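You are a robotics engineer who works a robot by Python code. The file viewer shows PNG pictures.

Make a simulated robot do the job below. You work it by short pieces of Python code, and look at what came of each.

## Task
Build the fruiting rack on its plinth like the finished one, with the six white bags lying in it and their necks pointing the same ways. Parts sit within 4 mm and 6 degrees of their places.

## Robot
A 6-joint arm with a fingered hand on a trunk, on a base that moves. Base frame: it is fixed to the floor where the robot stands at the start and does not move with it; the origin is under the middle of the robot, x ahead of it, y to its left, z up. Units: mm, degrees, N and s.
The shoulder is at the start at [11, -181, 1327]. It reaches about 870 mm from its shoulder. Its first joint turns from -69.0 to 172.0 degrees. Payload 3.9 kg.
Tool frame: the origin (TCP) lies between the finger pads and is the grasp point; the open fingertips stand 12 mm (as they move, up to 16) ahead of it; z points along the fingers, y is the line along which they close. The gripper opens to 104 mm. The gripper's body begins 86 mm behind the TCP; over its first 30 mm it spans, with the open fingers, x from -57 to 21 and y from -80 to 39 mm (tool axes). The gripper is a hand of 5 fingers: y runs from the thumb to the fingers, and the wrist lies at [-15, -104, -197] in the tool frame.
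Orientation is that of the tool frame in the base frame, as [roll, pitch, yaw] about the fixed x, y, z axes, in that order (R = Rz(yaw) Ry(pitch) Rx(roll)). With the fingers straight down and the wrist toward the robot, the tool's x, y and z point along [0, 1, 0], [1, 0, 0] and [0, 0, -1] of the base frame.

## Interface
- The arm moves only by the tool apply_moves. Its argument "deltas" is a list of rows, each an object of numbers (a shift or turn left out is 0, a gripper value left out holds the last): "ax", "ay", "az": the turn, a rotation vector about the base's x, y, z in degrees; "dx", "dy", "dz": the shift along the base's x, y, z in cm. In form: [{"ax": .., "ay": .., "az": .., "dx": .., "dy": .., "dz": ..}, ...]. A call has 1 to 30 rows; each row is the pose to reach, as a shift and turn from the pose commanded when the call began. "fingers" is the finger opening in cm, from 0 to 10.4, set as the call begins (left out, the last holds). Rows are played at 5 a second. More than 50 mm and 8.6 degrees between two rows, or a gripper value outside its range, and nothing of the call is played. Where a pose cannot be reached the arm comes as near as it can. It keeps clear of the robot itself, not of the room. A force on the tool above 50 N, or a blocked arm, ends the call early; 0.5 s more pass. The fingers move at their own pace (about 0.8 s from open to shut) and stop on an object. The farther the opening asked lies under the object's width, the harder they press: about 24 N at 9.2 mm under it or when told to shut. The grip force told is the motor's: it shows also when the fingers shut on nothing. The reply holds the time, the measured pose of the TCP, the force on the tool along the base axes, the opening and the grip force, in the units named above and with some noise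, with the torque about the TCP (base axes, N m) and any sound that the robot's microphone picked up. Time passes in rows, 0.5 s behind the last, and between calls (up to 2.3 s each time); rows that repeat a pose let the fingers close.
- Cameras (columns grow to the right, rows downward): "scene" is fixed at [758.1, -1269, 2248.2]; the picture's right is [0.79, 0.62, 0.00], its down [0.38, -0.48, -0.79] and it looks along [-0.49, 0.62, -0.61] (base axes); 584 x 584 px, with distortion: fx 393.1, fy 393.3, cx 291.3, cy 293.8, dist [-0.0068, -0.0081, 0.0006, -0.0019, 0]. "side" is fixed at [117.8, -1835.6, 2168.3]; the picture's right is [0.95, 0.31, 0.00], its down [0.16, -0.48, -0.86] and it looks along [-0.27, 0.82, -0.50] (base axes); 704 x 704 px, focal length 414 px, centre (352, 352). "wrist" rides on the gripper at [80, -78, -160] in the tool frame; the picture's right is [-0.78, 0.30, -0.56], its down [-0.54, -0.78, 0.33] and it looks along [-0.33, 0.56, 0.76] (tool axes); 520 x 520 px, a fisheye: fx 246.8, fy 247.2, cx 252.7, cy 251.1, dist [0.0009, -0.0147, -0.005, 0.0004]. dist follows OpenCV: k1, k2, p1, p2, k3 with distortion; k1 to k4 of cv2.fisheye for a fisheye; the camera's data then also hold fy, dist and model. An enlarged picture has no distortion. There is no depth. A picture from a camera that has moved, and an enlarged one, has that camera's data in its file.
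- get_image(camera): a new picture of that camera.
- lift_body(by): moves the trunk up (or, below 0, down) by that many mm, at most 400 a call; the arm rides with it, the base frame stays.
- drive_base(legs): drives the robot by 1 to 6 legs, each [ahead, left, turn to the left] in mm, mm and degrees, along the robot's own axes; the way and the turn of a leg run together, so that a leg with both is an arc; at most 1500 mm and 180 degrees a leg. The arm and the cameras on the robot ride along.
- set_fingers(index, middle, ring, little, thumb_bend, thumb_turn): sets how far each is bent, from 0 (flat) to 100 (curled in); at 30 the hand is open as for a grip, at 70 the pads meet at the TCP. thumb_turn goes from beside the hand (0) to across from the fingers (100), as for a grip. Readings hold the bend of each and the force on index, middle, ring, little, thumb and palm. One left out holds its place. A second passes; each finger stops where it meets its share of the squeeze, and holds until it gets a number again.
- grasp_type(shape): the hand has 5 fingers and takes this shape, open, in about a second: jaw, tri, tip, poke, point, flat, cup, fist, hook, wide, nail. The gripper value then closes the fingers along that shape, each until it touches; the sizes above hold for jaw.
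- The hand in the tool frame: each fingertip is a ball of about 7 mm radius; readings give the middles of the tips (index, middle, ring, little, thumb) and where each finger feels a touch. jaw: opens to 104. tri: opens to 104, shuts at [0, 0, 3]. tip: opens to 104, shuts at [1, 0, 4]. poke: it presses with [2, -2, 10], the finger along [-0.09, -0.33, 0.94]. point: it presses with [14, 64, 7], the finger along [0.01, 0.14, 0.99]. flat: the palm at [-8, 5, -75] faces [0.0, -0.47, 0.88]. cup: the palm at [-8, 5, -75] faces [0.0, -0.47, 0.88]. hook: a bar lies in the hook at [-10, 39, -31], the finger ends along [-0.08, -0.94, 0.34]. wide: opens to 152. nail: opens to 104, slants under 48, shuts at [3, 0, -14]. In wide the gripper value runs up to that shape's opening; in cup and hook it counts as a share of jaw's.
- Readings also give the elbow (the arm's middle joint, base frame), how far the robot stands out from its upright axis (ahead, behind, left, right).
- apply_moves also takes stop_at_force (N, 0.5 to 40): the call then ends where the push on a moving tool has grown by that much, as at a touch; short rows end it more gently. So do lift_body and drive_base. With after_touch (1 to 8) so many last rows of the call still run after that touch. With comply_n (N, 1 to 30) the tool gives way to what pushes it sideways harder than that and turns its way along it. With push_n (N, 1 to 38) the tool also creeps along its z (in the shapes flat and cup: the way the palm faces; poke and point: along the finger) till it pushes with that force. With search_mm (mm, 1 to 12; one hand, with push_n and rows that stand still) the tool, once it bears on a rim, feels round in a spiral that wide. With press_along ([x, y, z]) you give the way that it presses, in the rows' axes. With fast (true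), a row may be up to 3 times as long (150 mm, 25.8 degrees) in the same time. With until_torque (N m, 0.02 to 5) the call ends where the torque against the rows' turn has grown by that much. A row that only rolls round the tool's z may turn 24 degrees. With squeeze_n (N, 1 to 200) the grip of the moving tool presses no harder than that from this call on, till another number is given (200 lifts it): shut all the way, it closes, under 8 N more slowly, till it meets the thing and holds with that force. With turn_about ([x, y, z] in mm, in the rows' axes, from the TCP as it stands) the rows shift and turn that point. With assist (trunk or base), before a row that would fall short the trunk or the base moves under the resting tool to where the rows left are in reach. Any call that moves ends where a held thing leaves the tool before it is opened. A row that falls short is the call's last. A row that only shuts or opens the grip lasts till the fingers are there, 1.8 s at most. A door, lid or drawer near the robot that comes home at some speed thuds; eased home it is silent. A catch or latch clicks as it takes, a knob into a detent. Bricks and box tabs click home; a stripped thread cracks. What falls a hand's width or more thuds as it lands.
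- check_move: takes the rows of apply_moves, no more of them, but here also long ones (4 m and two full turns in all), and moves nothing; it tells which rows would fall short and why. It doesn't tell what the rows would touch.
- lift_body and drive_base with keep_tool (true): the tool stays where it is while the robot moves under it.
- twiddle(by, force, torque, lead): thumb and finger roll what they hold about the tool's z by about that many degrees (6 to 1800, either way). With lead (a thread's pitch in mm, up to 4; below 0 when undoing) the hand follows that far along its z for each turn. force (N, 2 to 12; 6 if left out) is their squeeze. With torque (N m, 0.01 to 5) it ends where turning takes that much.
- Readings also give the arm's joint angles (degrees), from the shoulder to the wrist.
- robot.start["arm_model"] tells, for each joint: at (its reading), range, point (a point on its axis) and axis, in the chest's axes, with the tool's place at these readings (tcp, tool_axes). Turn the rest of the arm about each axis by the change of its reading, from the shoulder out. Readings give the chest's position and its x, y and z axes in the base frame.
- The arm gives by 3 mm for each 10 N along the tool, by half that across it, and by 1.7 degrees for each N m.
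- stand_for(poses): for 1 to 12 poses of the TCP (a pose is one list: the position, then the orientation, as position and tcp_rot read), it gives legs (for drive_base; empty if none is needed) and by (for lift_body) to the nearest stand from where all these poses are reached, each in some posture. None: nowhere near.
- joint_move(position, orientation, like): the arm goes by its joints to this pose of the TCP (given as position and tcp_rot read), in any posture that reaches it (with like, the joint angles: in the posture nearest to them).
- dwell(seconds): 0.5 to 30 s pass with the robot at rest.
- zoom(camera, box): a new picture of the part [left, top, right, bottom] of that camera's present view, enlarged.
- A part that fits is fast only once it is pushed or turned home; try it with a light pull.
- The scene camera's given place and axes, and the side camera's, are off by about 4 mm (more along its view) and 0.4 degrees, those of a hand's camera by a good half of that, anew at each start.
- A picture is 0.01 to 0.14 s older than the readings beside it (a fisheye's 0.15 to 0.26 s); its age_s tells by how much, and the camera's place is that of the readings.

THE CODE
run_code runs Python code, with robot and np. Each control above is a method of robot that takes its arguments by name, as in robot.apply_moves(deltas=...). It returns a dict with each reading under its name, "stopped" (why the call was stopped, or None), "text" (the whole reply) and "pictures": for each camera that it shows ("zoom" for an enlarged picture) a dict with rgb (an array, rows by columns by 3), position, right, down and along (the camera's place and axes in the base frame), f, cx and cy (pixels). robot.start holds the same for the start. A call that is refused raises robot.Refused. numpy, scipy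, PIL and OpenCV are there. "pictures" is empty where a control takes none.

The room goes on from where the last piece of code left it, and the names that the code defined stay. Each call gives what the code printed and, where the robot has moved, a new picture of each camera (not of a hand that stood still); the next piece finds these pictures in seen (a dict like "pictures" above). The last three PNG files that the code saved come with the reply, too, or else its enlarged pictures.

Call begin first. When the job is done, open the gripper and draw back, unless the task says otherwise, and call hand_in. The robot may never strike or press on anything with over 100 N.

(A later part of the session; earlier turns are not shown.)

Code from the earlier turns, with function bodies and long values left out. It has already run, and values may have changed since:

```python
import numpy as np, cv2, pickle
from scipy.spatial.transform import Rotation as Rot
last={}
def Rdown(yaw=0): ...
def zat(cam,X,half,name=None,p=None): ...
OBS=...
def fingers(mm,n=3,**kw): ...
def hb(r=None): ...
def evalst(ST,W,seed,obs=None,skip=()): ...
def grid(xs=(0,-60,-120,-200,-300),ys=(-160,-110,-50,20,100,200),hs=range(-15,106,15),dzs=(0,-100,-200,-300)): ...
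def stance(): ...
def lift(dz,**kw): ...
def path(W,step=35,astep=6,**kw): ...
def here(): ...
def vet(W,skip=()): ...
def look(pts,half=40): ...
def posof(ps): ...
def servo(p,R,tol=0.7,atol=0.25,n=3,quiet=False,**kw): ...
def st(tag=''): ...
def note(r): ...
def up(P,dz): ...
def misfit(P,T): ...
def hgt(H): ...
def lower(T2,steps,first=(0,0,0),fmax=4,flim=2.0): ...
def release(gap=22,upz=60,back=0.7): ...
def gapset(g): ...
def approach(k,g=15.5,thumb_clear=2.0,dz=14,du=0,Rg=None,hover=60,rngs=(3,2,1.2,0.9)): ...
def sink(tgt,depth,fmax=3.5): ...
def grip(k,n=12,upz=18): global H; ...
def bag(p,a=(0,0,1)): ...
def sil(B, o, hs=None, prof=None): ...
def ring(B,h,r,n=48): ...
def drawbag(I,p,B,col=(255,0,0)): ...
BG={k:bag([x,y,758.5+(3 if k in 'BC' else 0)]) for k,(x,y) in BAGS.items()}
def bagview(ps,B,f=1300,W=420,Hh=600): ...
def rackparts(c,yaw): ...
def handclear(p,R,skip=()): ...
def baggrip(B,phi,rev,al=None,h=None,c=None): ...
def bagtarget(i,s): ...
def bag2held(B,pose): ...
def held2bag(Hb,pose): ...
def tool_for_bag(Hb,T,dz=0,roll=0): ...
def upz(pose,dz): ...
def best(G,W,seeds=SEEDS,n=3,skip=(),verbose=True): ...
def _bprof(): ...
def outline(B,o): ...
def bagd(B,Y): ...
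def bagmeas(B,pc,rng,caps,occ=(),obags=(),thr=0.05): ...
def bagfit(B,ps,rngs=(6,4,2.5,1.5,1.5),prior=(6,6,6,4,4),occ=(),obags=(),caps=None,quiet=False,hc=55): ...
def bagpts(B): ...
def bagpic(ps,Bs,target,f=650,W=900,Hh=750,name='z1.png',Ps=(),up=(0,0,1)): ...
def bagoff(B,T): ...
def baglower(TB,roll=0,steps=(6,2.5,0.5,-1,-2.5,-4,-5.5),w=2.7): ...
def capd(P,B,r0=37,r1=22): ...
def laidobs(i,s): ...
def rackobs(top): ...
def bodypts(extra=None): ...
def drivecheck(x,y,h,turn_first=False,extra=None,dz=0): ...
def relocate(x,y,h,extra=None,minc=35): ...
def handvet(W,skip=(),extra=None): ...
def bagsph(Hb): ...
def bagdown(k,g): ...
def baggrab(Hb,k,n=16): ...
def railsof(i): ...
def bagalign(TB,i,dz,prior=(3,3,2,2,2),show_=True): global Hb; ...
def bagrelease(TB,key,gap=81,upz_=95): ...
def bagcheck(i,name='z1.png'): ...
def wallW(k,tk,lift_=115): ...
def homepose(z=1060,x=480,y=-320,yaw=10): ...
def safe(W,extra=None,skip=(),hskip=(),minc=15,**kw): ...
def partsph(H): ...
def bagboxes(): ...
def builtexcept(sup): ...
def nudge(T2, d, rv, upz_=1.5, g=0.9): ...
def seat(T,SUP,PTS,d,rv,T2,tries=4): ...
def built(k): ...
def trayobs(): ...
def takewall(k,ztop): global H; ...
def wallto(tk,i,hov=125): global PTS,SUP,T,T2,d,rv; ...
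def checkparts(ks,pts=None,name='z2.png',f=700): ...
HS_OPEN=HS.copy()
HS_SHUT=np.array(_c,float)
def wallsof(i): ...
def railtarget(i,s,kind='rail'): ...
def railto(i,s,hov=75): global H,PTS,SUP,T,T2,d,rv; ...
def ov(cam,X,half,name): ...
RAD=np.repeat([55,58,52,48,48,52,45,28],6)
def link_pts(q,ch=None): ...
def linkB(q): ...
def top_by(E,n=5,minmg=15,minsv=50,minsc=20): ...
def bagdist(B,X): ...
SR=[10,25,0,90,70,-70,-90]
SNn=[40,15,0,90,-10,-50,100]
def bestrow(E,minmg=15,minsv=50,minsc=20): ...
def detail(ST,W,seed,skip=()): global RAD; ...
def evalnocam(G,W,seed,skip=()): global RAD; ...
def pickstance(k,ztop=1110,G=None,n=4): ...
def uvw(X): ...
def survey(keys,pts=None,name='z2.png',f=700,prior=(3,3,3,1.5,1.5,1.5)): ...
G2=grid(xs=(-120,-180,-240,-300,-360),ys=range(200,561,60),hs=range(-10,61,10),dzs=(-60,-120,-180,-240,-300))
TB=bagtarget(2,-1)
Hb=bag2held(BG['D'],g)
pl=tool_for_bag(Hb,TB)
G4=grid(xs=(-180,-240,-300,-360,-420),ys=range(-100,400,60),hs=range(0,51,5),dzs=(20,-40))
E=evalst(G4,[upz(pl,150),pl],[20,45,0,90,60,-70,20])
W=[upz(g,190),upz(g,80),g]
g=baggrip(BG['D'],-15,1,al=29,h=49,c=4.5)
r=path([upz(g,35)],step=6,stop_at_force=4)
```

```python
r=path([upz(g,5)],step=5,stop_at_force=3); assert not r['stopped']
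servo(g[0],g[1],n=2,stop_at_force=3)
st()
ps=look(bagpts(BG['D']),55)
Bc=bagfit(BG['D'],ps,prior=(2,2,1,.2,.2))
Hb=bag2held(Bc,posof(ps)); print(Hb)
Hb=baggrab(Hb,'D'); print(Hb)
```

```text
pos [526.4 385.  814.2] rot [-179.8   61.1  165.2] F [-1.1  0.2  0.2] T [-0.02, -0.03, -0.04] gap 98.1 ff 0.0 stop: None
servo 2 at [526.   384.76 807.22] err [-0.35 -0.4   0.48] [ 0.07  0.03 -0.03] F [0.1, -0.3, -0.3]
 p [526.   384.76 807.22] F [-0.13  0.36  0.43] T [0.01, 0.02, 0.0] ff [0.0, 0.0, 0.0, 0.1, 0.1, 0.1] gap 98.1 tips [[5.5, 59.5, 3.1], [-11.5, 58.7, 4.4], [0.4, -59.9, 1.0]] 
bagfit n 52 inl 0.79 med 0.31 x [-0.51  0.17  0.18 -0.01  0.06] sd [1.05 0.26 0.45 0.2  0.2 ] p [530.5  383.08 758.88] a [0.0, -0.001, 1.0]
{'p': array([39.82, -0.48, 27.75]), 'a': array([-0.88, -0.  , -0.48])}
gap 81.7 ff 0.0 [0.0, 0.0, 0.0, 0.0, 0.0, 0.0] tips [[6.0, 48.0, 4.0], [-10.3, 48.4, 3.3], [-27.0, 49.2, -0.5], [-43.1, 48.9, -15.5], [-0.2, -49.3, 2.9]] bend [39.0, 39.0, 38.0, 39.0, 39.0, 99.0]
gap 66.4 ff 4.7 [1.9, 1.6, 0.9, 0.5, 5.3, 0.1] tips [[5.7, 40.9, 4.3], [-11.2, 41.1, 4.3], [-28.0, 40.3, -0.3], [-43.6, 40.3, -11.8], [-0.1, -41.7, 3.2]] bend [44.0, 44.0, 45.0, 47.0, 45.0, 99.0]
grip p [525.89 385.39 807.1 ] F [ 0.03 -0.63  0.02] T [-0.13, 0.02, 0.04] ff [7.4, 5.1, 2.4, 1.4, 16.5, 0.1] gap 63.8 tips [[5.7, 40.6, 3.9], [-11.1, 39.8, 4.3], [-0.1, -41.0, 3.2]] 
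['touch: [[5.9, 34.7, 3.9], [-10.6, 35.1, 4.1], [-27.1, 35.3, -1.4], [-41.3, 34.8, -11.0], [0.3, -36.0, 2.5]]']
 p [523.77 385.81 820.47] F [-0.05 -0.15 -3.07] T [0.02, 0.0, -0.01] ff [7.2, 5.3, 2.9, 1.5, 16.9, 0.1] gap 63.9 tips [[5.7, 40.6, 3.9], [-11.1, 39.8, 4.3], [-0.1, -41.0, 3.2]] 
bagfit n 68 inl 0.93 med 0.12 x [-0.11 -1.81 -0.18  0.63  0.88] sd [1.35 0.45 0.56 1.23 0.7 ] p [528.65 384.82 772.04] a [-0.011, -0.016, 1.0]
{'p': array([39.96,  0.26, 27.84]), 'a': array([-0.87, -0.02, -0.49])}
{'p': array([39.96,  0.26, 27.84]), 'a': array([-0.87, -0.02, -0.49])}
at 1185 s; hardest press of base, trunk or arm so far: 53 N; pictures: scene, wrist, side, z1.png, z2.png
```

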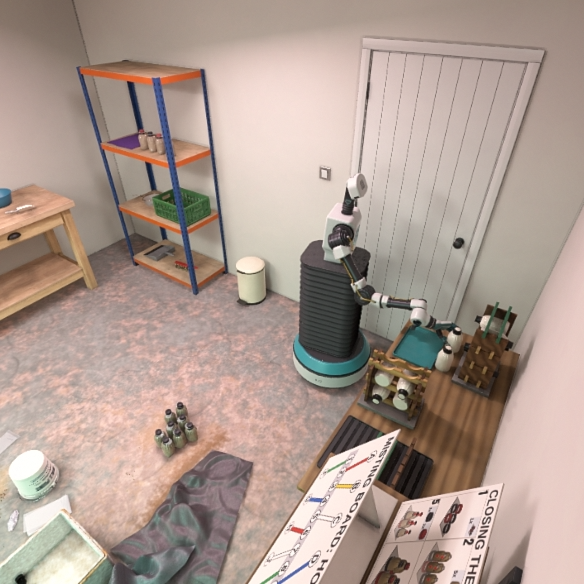

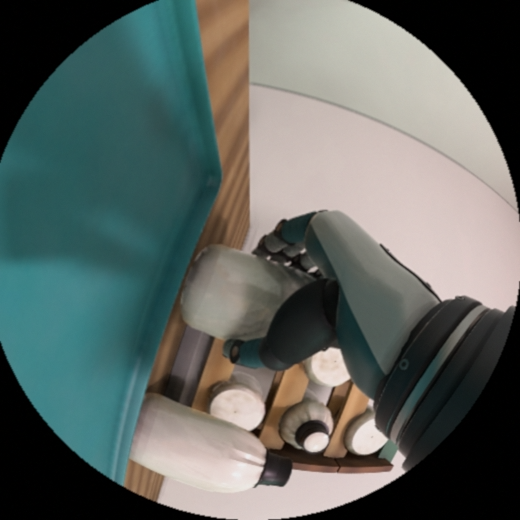

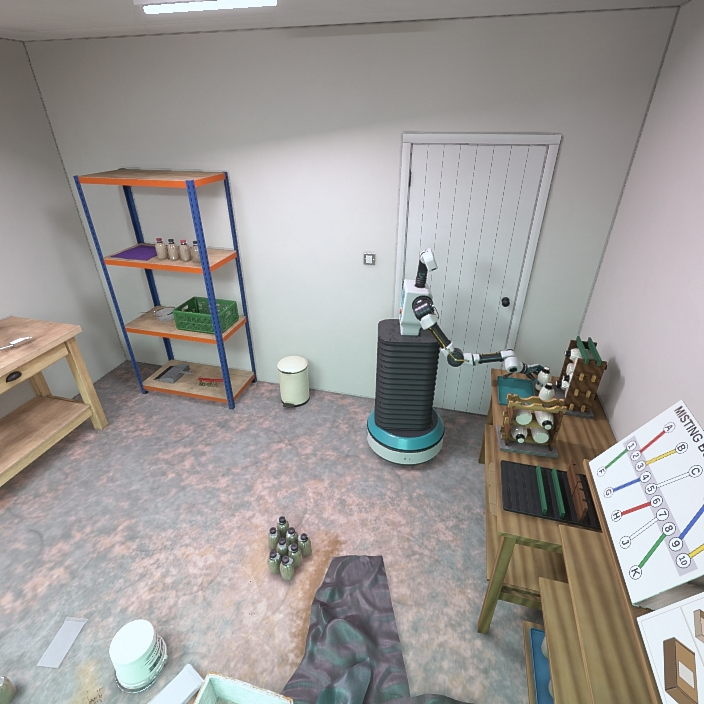

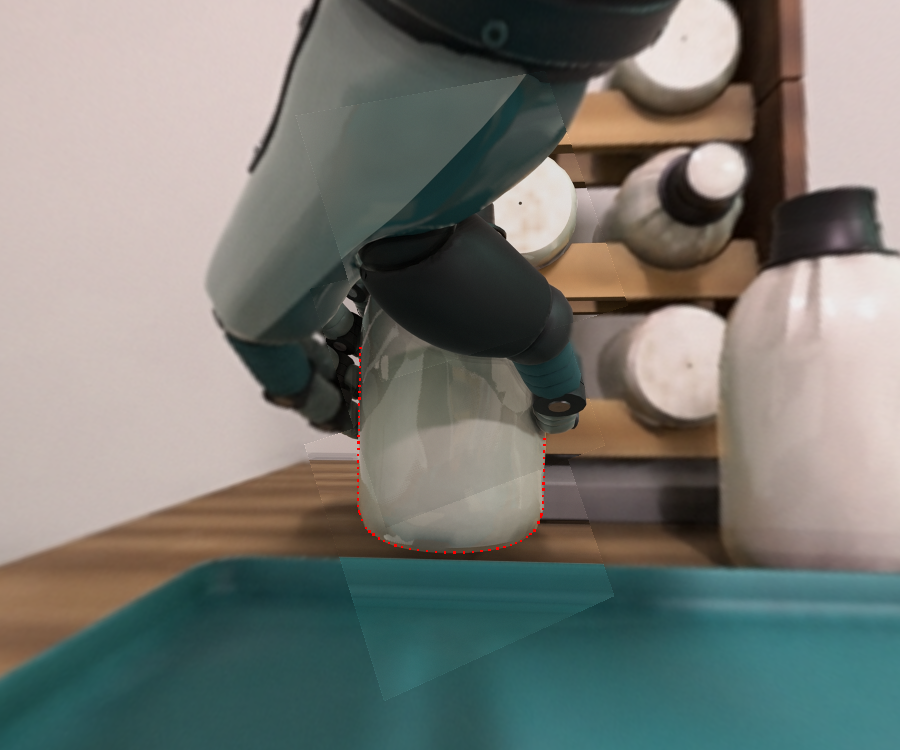

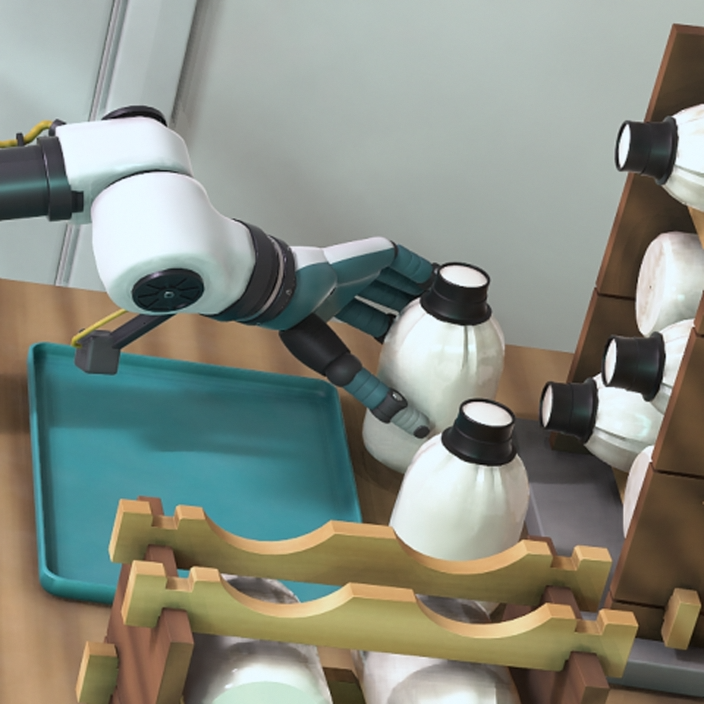

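```python
p_,R_=here()
_=safe([(p_+[-3,0,25],R_),(p_+[-45,10,80],R_),(p_+[-90,0,220],R_)],extra=bagsph(Hb),step=12,minc=3,hskip=('table','teal'),skip=('table','teal'))
lift(20); st()
TB=bagtarget(2,-1); pl=tool_for_bag(Hb,TB)
print(pl[0],pl[1].as_euler('xyz',degrees=True), stance())
_=safe([(np.array([370,260,1190.]),pl[1])],extra=bagsph(Hb),step=25,astep=4)
st()
relocate(-240,130,16,extra=bagsph(Hb)); print(stance())
_=safe([upz(pl,140),upz(pl,55)],extra=bagsph(Hb),step=20,astep=4,minc=5)
_=vet([pl])
sh=bagalign(TB,2,55); print(sh)
```

```text
st [-274.  534.   16. -151.] score 1.61 mg 34 cl 105 sv 81 self 53 [ 38.  16.  67.  38. -37. -98.] [ 37.  23. 110.  29. -72. -70.]
every row is in reach
hand clearance (19, 'model', 'held', [524.0, 386.0, 820.0])
 pos [ 432.6  386.1 1042.2] rot [179.4  61.1 164.4] F [-0.2 -0.1 -1.9] T [-0.01, 0.01, 0.0] gap 63.9 ff 16.0 stop: None
lift [-297.7, 522.9, 1347.3] pos [ 435.3  385.1 1209.8] rot [179.1  61.5 164.2] F [ 0.1 -0.7 -3.4] T [-0.01, -0.01, -0.01] gap 63.9 ff 16.1 stop: None
 p [ 434.88  385.76 1209.38] F [ 0.1 -0.7 -3.4] T [-0.01, -0.01, -0.01] ff [8.0, 5.0, 2.0, 1.3, 16.1, 0.0] gap 63.9 tips [[5.7, 40.6, 3.9], [-10.9, 40.0, 4.2], [-0.1, -41.0, 3.2]] 
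[ 383.1  -116.7  1037.41] [180.   -29.32  98.78] [-274.4  534.3   15.8   20.7]
st [-274.  534.   16.   21.] score 1.44 mg 30 cl 318 sv 72 self 79 [ 34.  21. 105.  28. -70. -73.] [ 39.  52.  86.  70. -85.  20.]
every row is in reach
hand clearance (141, 'model', 'held', [435.0, 385.0, 1210.0])
 pos [ 368.6  261.2 1190.6] rot [180.  -29.6  98.9] F [-0.3  0.3 -1.9] T [0.03, 0.01, -0.03] gap 65.7 ff 16.1 stop: None
 p [ 369.62  260.94 1191.03] F [-0.3  0.3 -1.9] T [0.03, 0.01, -0.03] ff [7.3, 5.1, 2.7, 1.5, 16.0, 0.0] gap 65.7 tips [[5.7, 40.6, 3.9], [-10.9, 40.0, 4.2], [-0.1, -41.0, 3.2]] 
drive clearance (131, 'R2b') True tool ends at [ 403.95 -140.85 1190.6 ]
drive [-241.9, 135.2, 15.1] pos [ 400.6 -145.1 1192.1] rot [-180.   -29.5   98.6] F [ 0.5 -0.4 -2.7] T [0.04, -0.04, 0.01] gap 65.4 ff 16.3 stop: None
[-241.9  135.2   15.1   21.5]
st [-242.  135.   15.   22.] score 1.45 mg 30 cl 164 sv 72 self 154 [ 40.  51.  86.  70. -85.  19.] [ 24.  49.  92.  69. -73.  19.]
every row is in reach
hand clearance (33, 'R2b', 'held', [383.0, -117.0, 1092.0])
 pos [ 384.7 -119.2 1093.7] rot [179.8 -29.2  99.2] F [-0.4  0.2 -3. ] T [0.03, -0.01, -0.02] gap 65.4 ff 15.8 stop: None
st [-242.  135.   15.   21.] score 1.62 mg 42 cl 111 sv 81 self 144 [ 25.  49.  91.  69. -73.  18.] [ 21.  45.  88.  67. -68.  14.]
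every row is in reach
bagfit n 72 inl 0.93 med 0.12 x [ 0.04  0.66  0.15  0.31 -0.17] sd [0.72 1.16 0.56 0.84 1.12] p [ 376.39  -70.91 1086.66] a [0.133, -0.991, 0.007]
{'p': array([39.42,  0.51, 28.48]), 'a': array([-0.87, -0.02, -0.49])} (array([ 0.13, -2.19, 54.3 ]), array([-0.02,  0.39]))
fit n 185 inl 0.74 med 0.17 x [ 0.92 -0.41  0.4   0.01 -0.    0.15] sd [0.09 0.07 0.24 0.09 0.09 0.03] 
    rail p=[ 425.42  -83.88 1014.09] yaw -172.18 pitch -0.00 roll 0.01
rails seen shifted [-0.92  0.41  0.4 ]
[-0.97  0.28  0.4 ]
at 1206 s; hardest press of base, trunk or arm so far: 53 N; pictures: scene, wrist, side, z1.png
```

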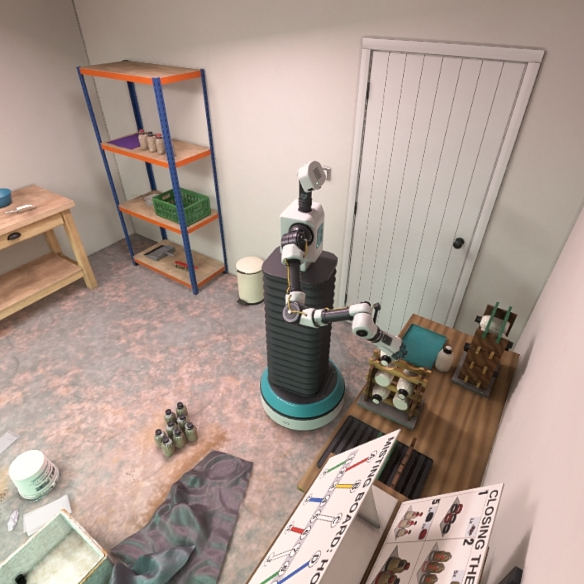

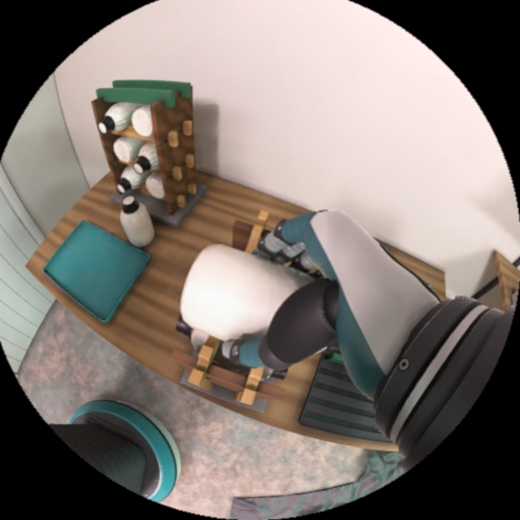

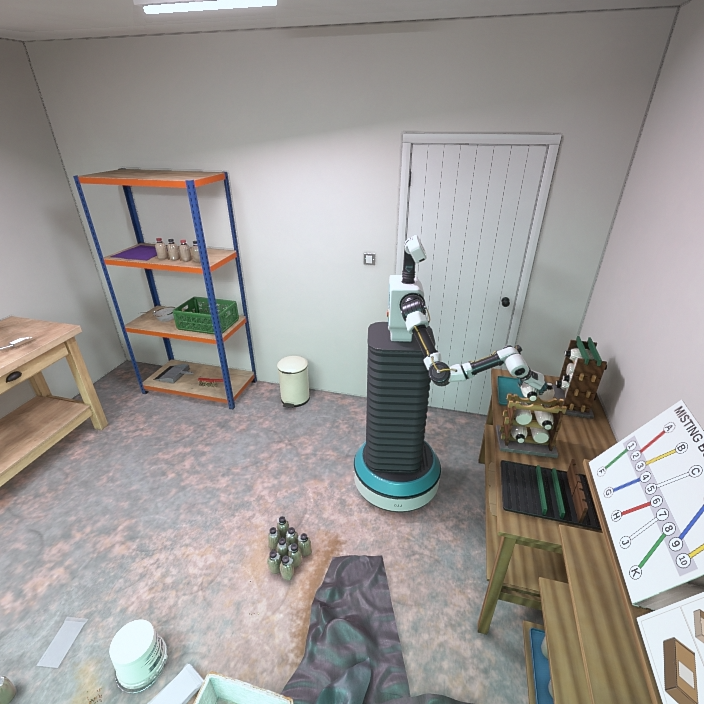

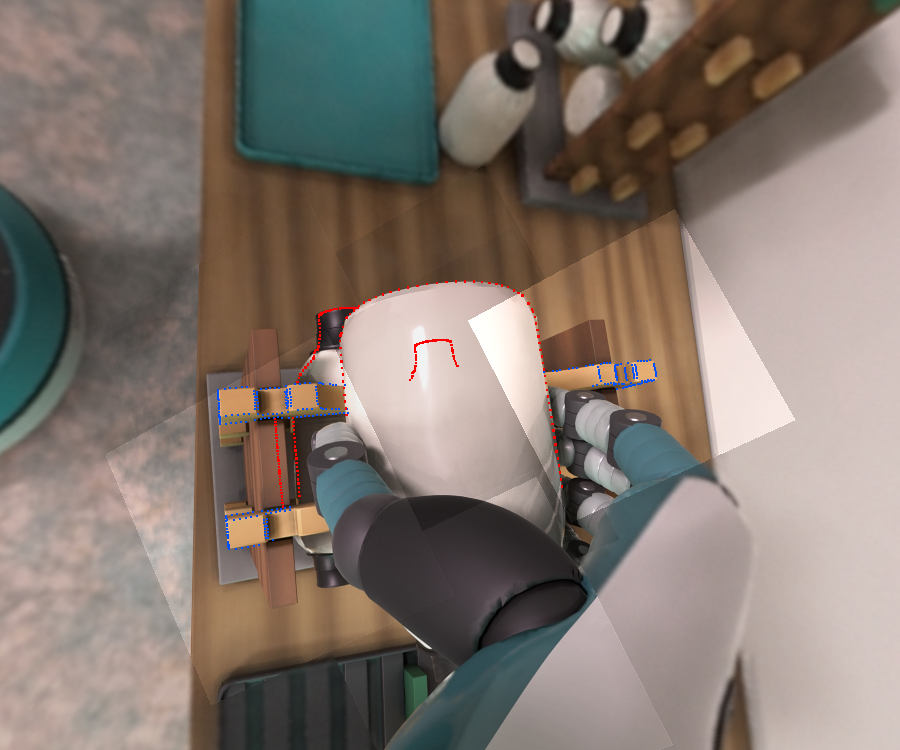

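```python
TB2=dict(TB,p=TB['p']+[sh[0],sh[1],0]); pl=tool_for_bag(Hb,TB2)
r=path([upz(pl,14)],step=6,stop_at_force=3); assert not r['stopped']
sh=bagalign(TB,2,14,show_=False); print(sh); st()
TB2=dict(TB,p=TB['p']+[sh[0],sh[1],0])
baglower(TB2,steps=(8,5,3,1.5,0,-1.5,-3))
sh=bagalign(TB,2,0); st()
```

```text
pos [ 381.4 -116.3 1050.3] rot [-179.8  -29.8   99. ] F [-0.9 -0.2 -2.6] T [0.01, 0.03, 0.0] gap 65.4 ff 16.3 stop: None
bagfit n 72 inl 0.92 med 0.11 x [ 0.08 -0.07  0.36 -0.19  0.01] sd [0.7  1.16 0.56 0.85 1.13] p [ 374.3   -68.66 1045.49] a [0.137, -0.991, -0.005]
{'p': array([39.15,  0.24, 28.23]), 'a': array([-0.87, -0.02, -0.49])} (array([-1.43,  0.31, 12.53]), array([ 0.22, -0.3 ]))
fit n 178 inl 0.84 med 0.13 x [ 1.08 -0.08 -0.47 -0.   -0.01  0.18] sd [0.09 0.07 0.22 0.09 0.08 0.04] 
    rail p=[ 425.3   -84.23 1013.23] yaw -172.15 pitch -0.01 roll -0.00
rails seen shifted [-1.08  0.08 -0.47]
[-1.08 -0.07 -0.47]
 p [ 381.69 -116.09 1050.55] F [ 0.09  0.03 -2.48] T [0.02, 0.02, 0.01] ff [7.5, 5.2, 2.5, 1.6, 16.8, 0.0] gap 65.4 tips [[5.7, 40.6, 3.9], [-10.9, 40.0, 4.2], [-0.5, -41.1, 3.3]] 
off [-0.56  0.83  9.71] [ 0.28 -0.36] F [ 0.19  0.01 -3.01] T [0.02, -0.02, 0.03] 
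off [0.25 0.83 5.86] [ 0.24 -0.3 ] F [-0.05  0.32 -2.68] T [0.02, 0.02, -0.01] 
off [0.38 0.86 2.4 ] [ 0.19 -0.24] F [ 0.04 -0.16 -2.2 ] T [0.0, 0.05, -0.05] 
off [-0.24 -1.29  0.76] [ 0.23 -0.23] F [-0.17  0.05 -0.22] T [-0.02, 0.0, -0.02] 
bagfit n 72 inl 0.96 med 0.12 x [-0.   -0.5  -0.41  0.29 -0.33] sd [0.69 1.13 0.55 0.84 1.12] p [ 374.86  -69.79 1033.83] a [0.132, -0.991, 0.002]
{'p': array([39.59,  0.53, 28.27]), 'a': array([-0.87, -0.03, -0.5 ])} (array([-1.27, -0.88,  1.22]), array([-0.06,  0.1 ]))
fit n 198 inl 0.91 med 0.09 x [ 1.12  0.1   0.01 -0.01 -0.03  0.28] sd [0.08 0.06 0.19 0.09 0.08 0.03] 
    rail p=[ 425.23  -84.42 1013.72] yaw -172.05 pitch -0.03 roll -0.01
rails seen shifted [-1.12 -0.1   0.01]
 p [ 382.04 -117.65 1038.77] F [ 0.07 -0.18  0.19] T [-0.02, 0.0, -0.02] ff [8.1, 5.4, 2.0, 1.1, 16.4, 0.0] gap 65.1 tips [[5.7, 40.6, 3.9], [-10.9, 40.0, 4.2], [0.1, -41.0, 3.3]]
at 1216 s; hardest press of base, trunk or arm so far: 53 N; pictures: scene, wrist, side, z1.png
```

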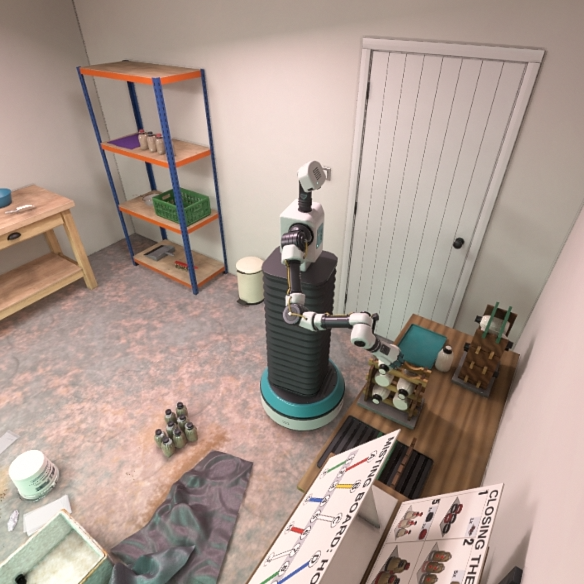

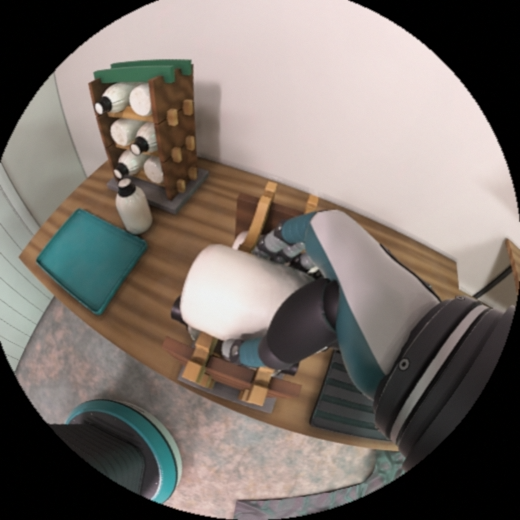

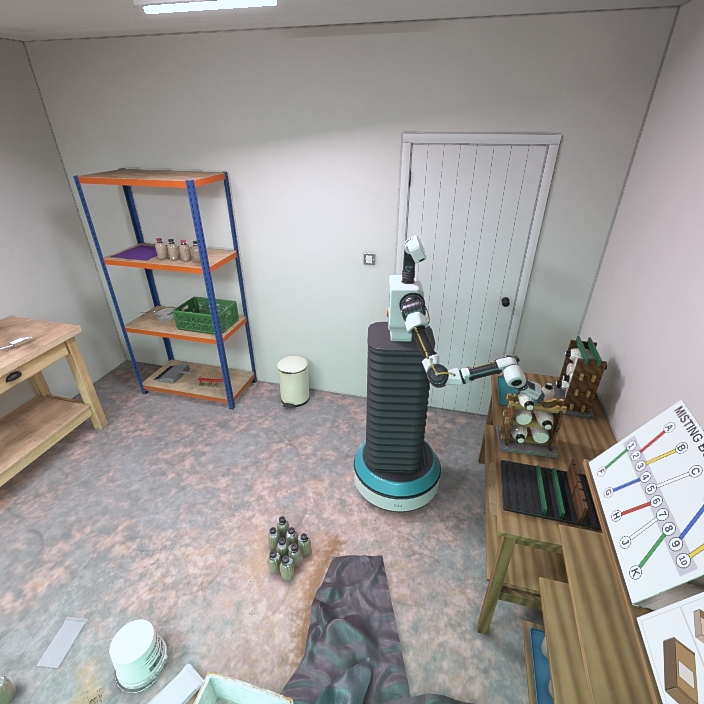

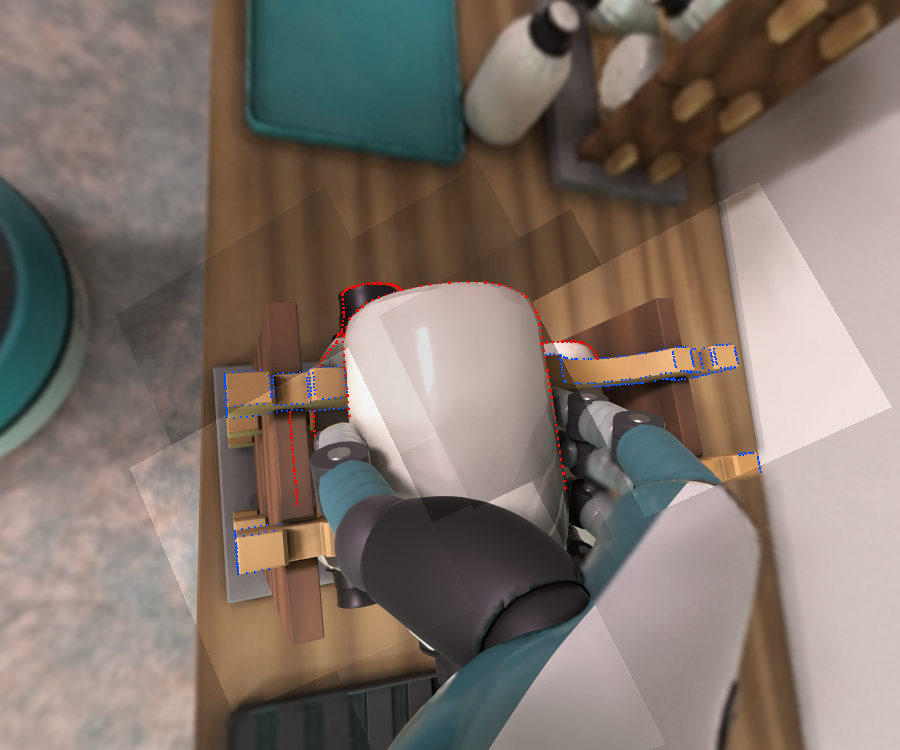

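```python
bagrelease(TB,(2,-1),gap=81)
G2=grid(xs=(-180,-240,-300,-360,-420),ys=range(260,561,50),hs=range(-10,61,10),dzs=(-180,-240,-300,-345))
for al in (30,33):
  for phi in (0,10,20,30):
    g_=baggrip(BG['E'],phi,0,al=al,h=62)
    print(al,phi,[handclear(g_[0]+[0,0,dz],g_[1],skip=('bagE',))[:3] for dz in (0,80)])
    E=evalst(G2,[upz(g_,180),g_],SNn,skip=('bagE',)); top_by(E,2,minmg=20,minsv=60,minsc=35)
```

```text
p [ 382.09 -117.58 1038.78] F [-0.14  0.16  0.1 ] T [0.02, -0.01, 0.01] ff [0.1, 0.0, 0.1, 0.0, 0.0, 0.0] gap 80.0 tips [[6.2, 46.9, 3.7], [-11.2, 47.5, 5.0], [0.1, -49.4, 3.3]] 
gap 80.0 ff 0.2 [0.1, 0.0, 0.1, 0.0, 0.0, 0.0] tips [[6.2, 46.9, 3.7], [-11.2, 47.5, 5.0], [-26.4, 48.0, 0.9], [-43.0, 49.0, -14.0], [0.1, -49.4, 3.3]] bend [39.0, 39.0, 39.0, 40.0, 40.0, 99.0]
 p [ 382.48 -116.91 1051.13] F [ 0.05 -0.1  -0.18] T [0.01, -0.04, -0.01] ff [0.1, 0.0, 0.1, 0.0, 0.1, 0.0] gap 80.0 tips [[6.2, 46.9, 3.7], [-11.2, 47.5, 5.0], [0.1, -49.4, 3.3]] 
fit n 172 inl 0.87 med 0.12 x [ 0.7  -0.39  0.35 -0.03 -0.02  0.31] sd [0.08 0.06 0.39 0.09 0.09 0.04] 
    rail p=[ 425.57  -83.87 1014.06] yaw -172.02 pitch -0.02 roll -0.03
bagfit n 65 inl 0.98 med 0.10 x [-0.27 -0.34  0.89 -0.32 -0.08] sd [0.38 0.85 0.32 0.45 0.6 ] p [ 375.3   -69.35 1034.81] a [0.139, -0.99, 0.001]
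(2, -1) off its place [ 0.24 -0.89  0.33] [0.32 0.08]
30 0 [[(23, 'teal', 19), (25, 'table', 19), (46, 'model', 0)], [(46, 'model', 0), (95, 'teal', 19), (105, 'table', 19)]]
   [-360.  560.   20. -300.] mg 40 cl 24 sv 67 self 160 [ 66.  24.  43. -39. -52. 132.]
   [-240.  560.   10. -240.] mg 35 cl 24 sv 99 self 85 [ 44.  12.  68. -42. -57. 129.]
30 10 [[(25, 'table', 19), (32, 'teal', 19), (56, 'model', 0)], [(56, 'model', 0), (98, 'teal', 19), (105, 'table', 19)]]
   [-240.  560.    0. -240.] mg 25 cl 36 sv 84 self 82 [ 49.   2.  62. -38. -45. 115.]
   [-300.  560.    0. -300.] mg 25 cl 35 sv 79 self 135 [ 65.   2.  52. -38. -46. 113.]
30 20 [[(25, 'table', 19), (42, 'teal', 19), (50, 'model', 11)], [(50, 'model', 7), (103, 'teal', 19), (105, 'table', 19)]]
   [-360.  560.   10. -300.] mg 39 cl 47 sv 63 self 160 [ 70.  17.  41. -20. -36. 103.]
   [-240.  560.    0. -240.] mg 29 cl 47 sv 89 self 83 [ 48.   6.  67. -22. -42.  99.]
30 30 [[(25, 'table', 19), (41, 'model', 7), (48, 'teal', 29)], [(41, 'model', 7), (105, 'table', 19), (108, 'teal', 19)]]
   [-300.  560.    0. -240.] mg 31 cl 67 sv 68 self 131 [ 62.   8.  43.  -5. -29.  82.]
   [-240.  560.    0. -180.] mg 31 cl 67 sv 68 self 83 [ 46.   8.  54.  -6. -27.  85.]
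33 0 [[(23, 'teal', 19), (27, 'table', 19), (46, 'model', 0)], [(46, 'model', 0), (97, 'teal', 19), (107, 'table', 19)]]
   [-360.  560.   20. -300.] mg 39 cl 35 sv 66 self 163 [ 68.  24.  41. -37. -54. 128.]
   [-360.  560.   30. -300.] mg 42 cl 35 sv 78 self 164 [ 55.  39.  53. -24. -60. 129.]
33 10 [[(27, 'table', 19), (32, 'teal', 19), (56, 'model', 0)], [(56, 'model', 0), (100, 'teal', 19), (107, 'table', 19)]]
   [-360.  560.   20. -300.] mg 47 cl 43 sv 78 self 159 [ 63.  27.  49. -24. -50. 116.]
   [-240.  560.    0. -240.] mg 25 cl 44 sv 89 self 86 [ 50.   2.  62. -37. -48. 111.]
33 20 [[(27, 'table', 19), (42, 'teal', 19), (50, 'model', 7)], [(50, 'model', 7), (104, 'teal', 19), (107, 'table', 19)]]
   [-360.  560.   10. -300.] mg 38 cl 58 sv 63 self 164 [ 72.  16.  40. -19. -39. 100.]
   [-300.  560.   10. -240.] mg 40 cl 54 sv 84 self 120 [ 53.  17.  55. -19. -41. 104.]
33 30 [[(27, 'table', 19), (41, 'model', 7), (48, 'teal', 0)], [(41, 'model', 7), (107, 'table', 19), (109, 'teal', 19)]]
   [-300.  560.    0. -240.] mg 30 cl 74 sv 69 self 135 [ 63.   7.  43.  -6. -32.  81.]
   [-360.  560.   10. -300.] mg 40 cl 74 sv 66 self 167 [ 72.  19.  42.  -0. -37.  81.]
at 1226 s; hardest press of base, trunk or arm so far: 53 N; pictures: scene, wrist, side, z1.png
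```

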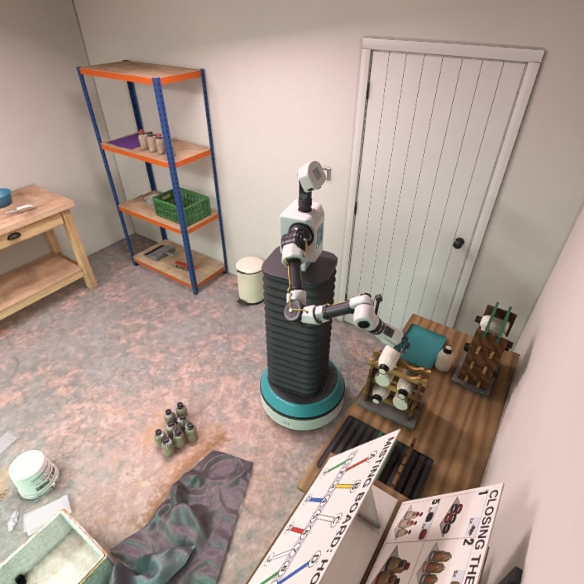

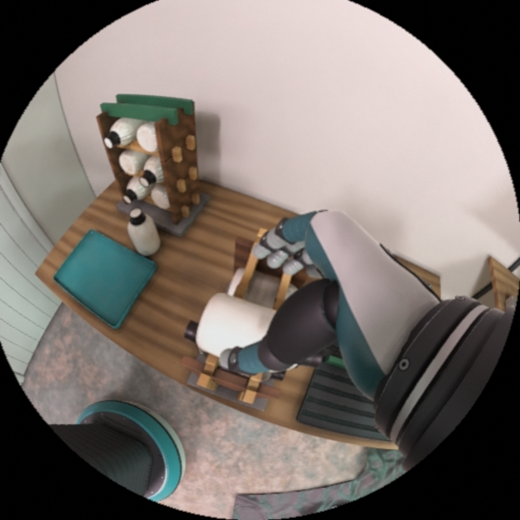

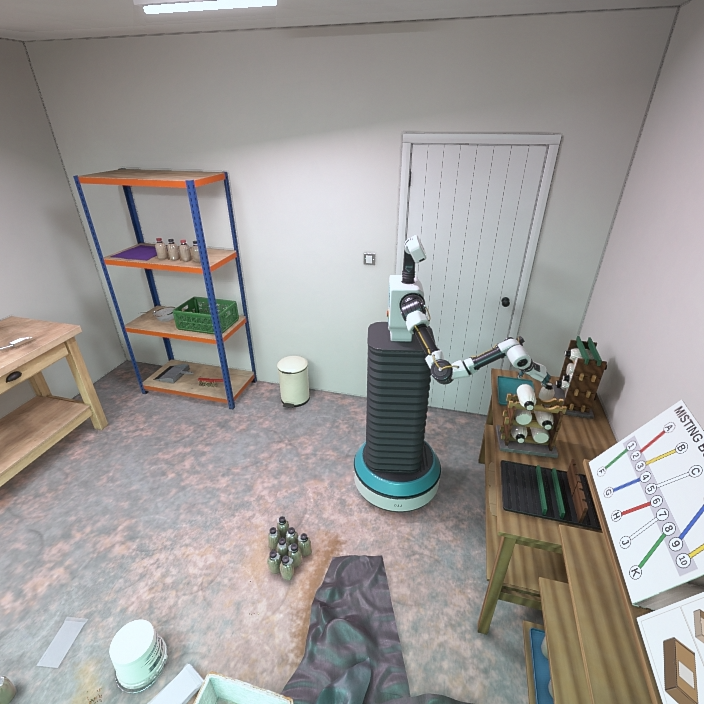

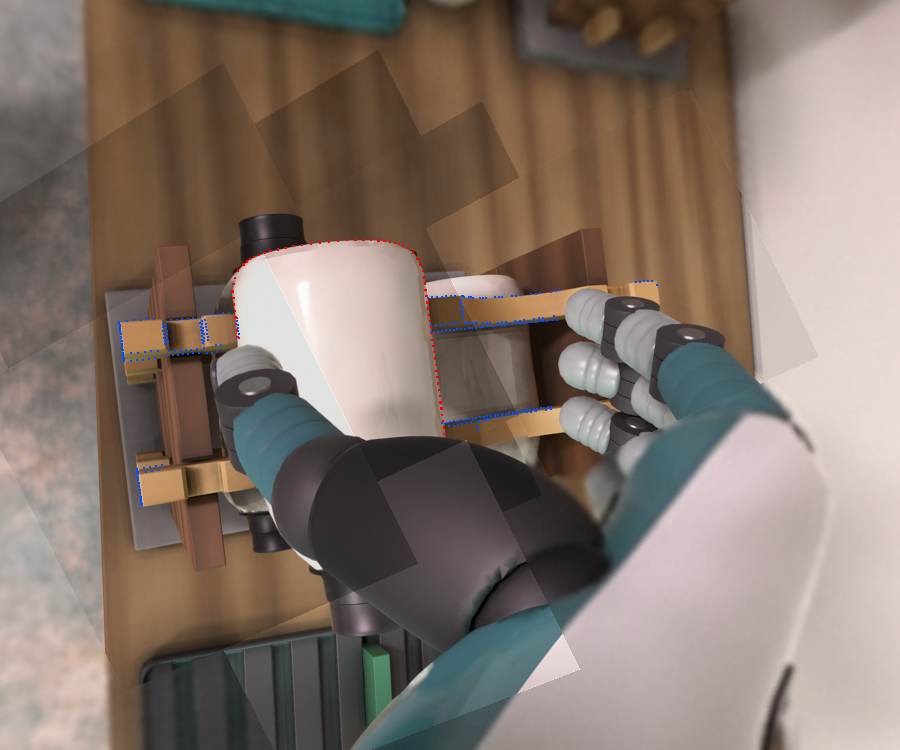

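```python
_=safe([(np.array([385,-60,1180.]),Rot.from_euler('xyz',[180,-10,100],degrees=True))])
fingers(104,5)
relocate(-262,548,4); print(stance(),here()[0])
Be=bagfit(BG['E'],look(bagpts(BG['E'])),prior=(6,6,1,.2,.2))
g=baggrip(BG['E'],27,0,al=30,h=62)
_=safe([(g[0]+[-70,0,440],g[1])])
lift(-220); print(stance(),here()[0])
Be=bagfit(BG['E'],look(bagpts(BG['E'])),prior=(6,6,1,.2,.2))
W=[upz(g,180),upz(g,80),g]
_=vet(W,skip=('bagE',)); handvet(W,skip=('bagE',))
print(detail(stance(),[here()]+W,last['joint angles'],skip=('bagE',)))
```

```text
st [-242.  135.   15.   21.] score 0.86 mg 13 cl 155 sv 77 self 125 [ 28.  51.  93.  70. -77.  22.] [  41.   30.  101.   36. -102.   17.]
every row is in reach
hand clearance (59, 'laid2-1', 15, [383.0, -117.0, 1134.0])
 pos [ 383.9  -60.8 1179.6] rot [179.8 -10.1  99.5] F [ 0.1  0.3 -0.2] T [0.03, 0.0, 0.02] gap 80.0 ff 0.1 stop: None
drive clearance (109, 'laid2-1') True tool ends at [ 314.14  235.13 1179.5 ]
drive [-261.2, 548.9, 3.5] pos [ 311.5  230.4 1179.5] rot [179.9 -10.1  87.7] F [-0.5  0.1 -0.7] T [0.0, 0.03, 0.04] gap 97.1 ff 0.1 stop: None
[-261.2  548.9    3.5   20.8] [ 311.5  230.4 1179.5]
bagfit n 158 inl 0.87 med 0.30 x [ 0.44 -2.59 -0.44 -0.09 -0.06] sd [0.51 0.14 0.83 0.16 0.14] p [534.68 245.33 758.06] a [0.001, 0.001, 1.0]
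st [-261.  549.    4.   21.] score 0.87 mg 13 cl 328 sv 93 self 96 [  41.   30.  102.   36. -102.   18.] [ 47.  13.  85.  -4. -67.  84.]
every row is in reach
hand clearance (179, 'model', 15, [464.0, 242.0, 1260.0])
 pos [ 462.   241.7 1262.2] rot [-179.6  -59.9   26.9] F [ 0.3 -0.7  0.2] T [0.01, -0.01, 0.01] gap 97.1 ff 0.0 stop: None
lift [-244.7, 546.6, 1105.2] pos [ 463.6  240.8 1021.3] rot [-179.7  -59.8   26.9] F [ 0.  -0.4  0. ] T [-0.02, 0.01, 0.02] gap 97.1 ff 0.1 stop: None
[-261.2  548.9    3.5 -221.4] [ 463.6  240.8 1021.3]
bagfit n 72 inl 0.74 med 0.31 x [-2.27 -2.17 -0.03 -0.07 -0.04] sd [0.84 0.31 0.98 0.19 0.19] p [537.41 244.93 758.47] a [0.001, 0.001, 1.0]
st [-261.  549.    4. -222.] score 1.67 mg 34 cl 58 sv 84 self 93 [ 52.  16.  96.  -1. -75.  85.] [ 48.  11.  61. -11. -35.  92.]
every row is in reach
hand clearance (25, 'table', 19, [534.0, 242.0, 820.0])
[('upper', 188, 'table'), ('elbow', 177, 'table'), ('f0', 107, 'table'), ('f1', 65, 'table'), ('f2', 59, 'teal'), ('br', 58, 'teal'), ('wr', 67, 'teal'), ('cam', 146, 'teal')]
at 1251 s; hardest press of base, trunk or arm so far: 53 N; pictures: scene, wrist, side, 3083_zoom.png, 3084_zoom.png, 3085_zoom.png
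```

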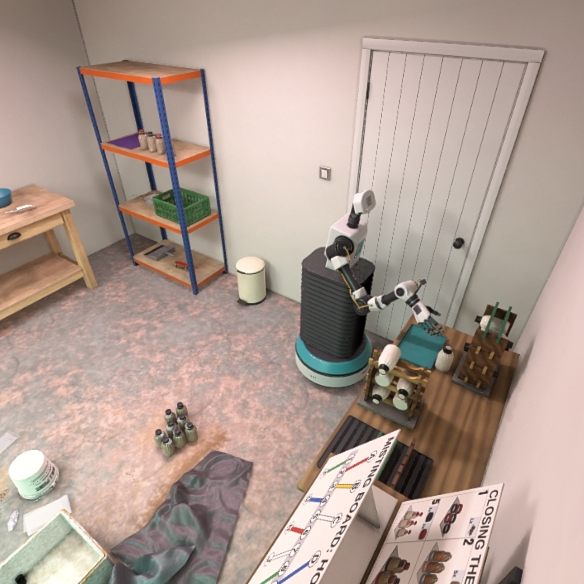

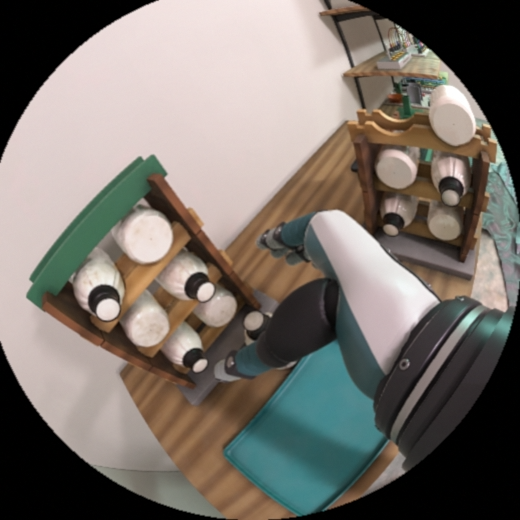

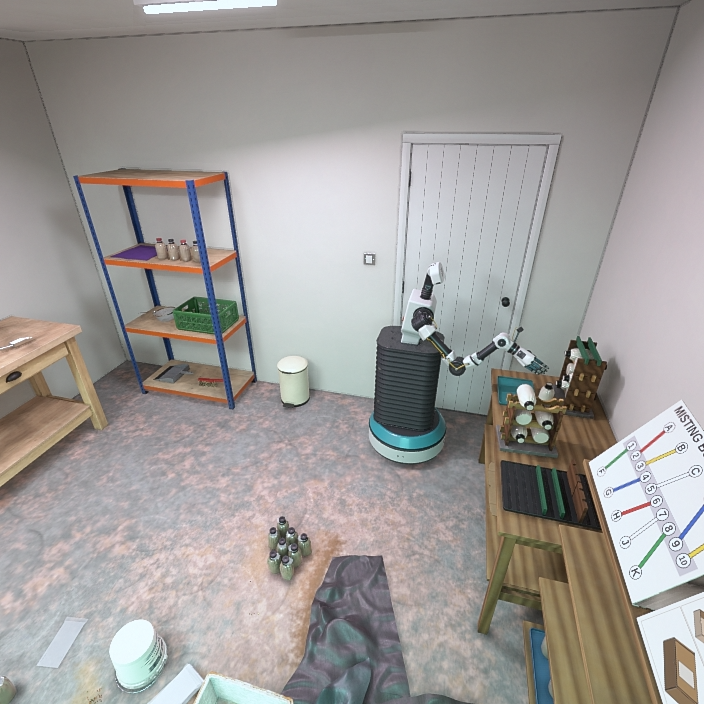

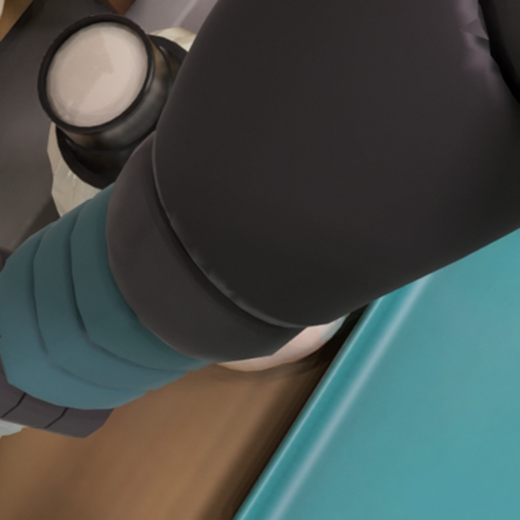

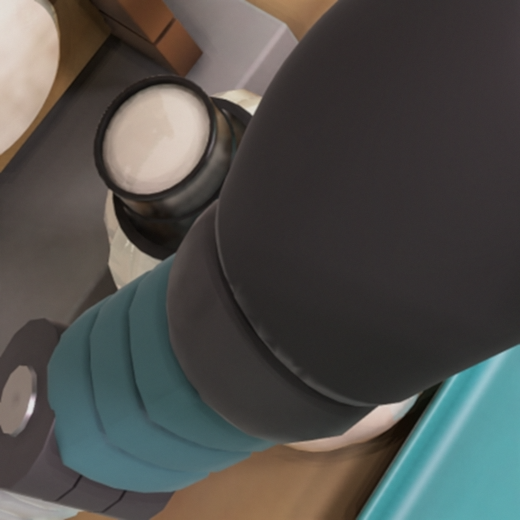

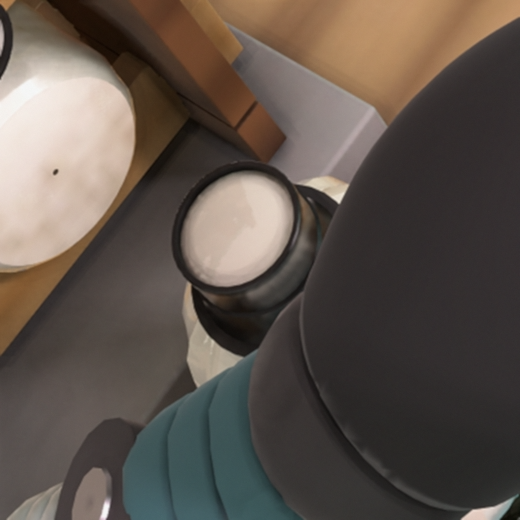

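```python
BG['E']=dict(p=np.array([535.8,244.7,758.7]),a=np.array([0,0,1.]))
g=baggrip(BG['E'],27,0,al=30,h=62)
_=safe([upz(g,180)])
r=path([upz(g,85)],step=12,stop_at_force=4); assert not r['stopped']
r=path([upz(g,35)],step=6,stop_at_force=4); assert not r['stopped']
Be=bagfit(BG['E'],look(bagpts(BG['E']),50),prior=(4,4,1,.2,.2))
q=np.array(last['joint angles']); L,_r,_n=link_pts(q); dd=np.minimum(OBS['table'](L),OBS['teal'](L))-RAD; print('now',dd.min(),_n[dd.argmin()], last['elbow'], stance())
pa=zat('side',np.array([350,300,840.]),45,'z1.png'); pb=zat('scene',np.array([350,300,840.]),55,'z2.png')
```

```text
st [-261.  549.    4. -222.] score 2.33 mg 35 cl 161 sv 130 self 115 [ 52.  16.  96.  -1. -75.  85.] [ 60.  12.  75.  -5. -61.  84.]
every row is in reach
hand clearance (42, 'model', 7, [535.0, 244.0, 1001.0])
 pos [536.1 242.6 997.2] rot [179.8 -60.3  26.8] F [-0.2  0.1 -0.1] T [-0.02, -0.04, -0.01] gap 97.1 ff 0.1 stop: None
 pos [533.6 244.7 909.1] rot [179.6 -59.8  27.5] F [-0.6  0.1  0.6] T [-0.03, 0.02, 0.0] gap 97.1 ff 0.1 stop: None
 pos [535.7 243.1 854. ] rot [-179.5  -60.2   26.8] F [-0.4  0.1 -0.3] T [-0.01, -0.02, -0.04] gap 97.1 ff 0.1 stop: None
bagfit n 103 inl 0.61 med 0.65 x [-0.98 -0.55  0.62 -0.04  0.06] sd [1.01 0.29 0.73 0.2  0.18] p [536.74 245.31 759.32] a [0.001, -0.001, 1.0]
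now 85.58623770342999 fore [34.9, 325.1, 868.4] [-261.2  548.9    3.5 -223. ]
at 1268 s; hardest press of base, trunk or arm so far: 53 N; pictures: scene, wrist, side, z1.png, z2.png
```

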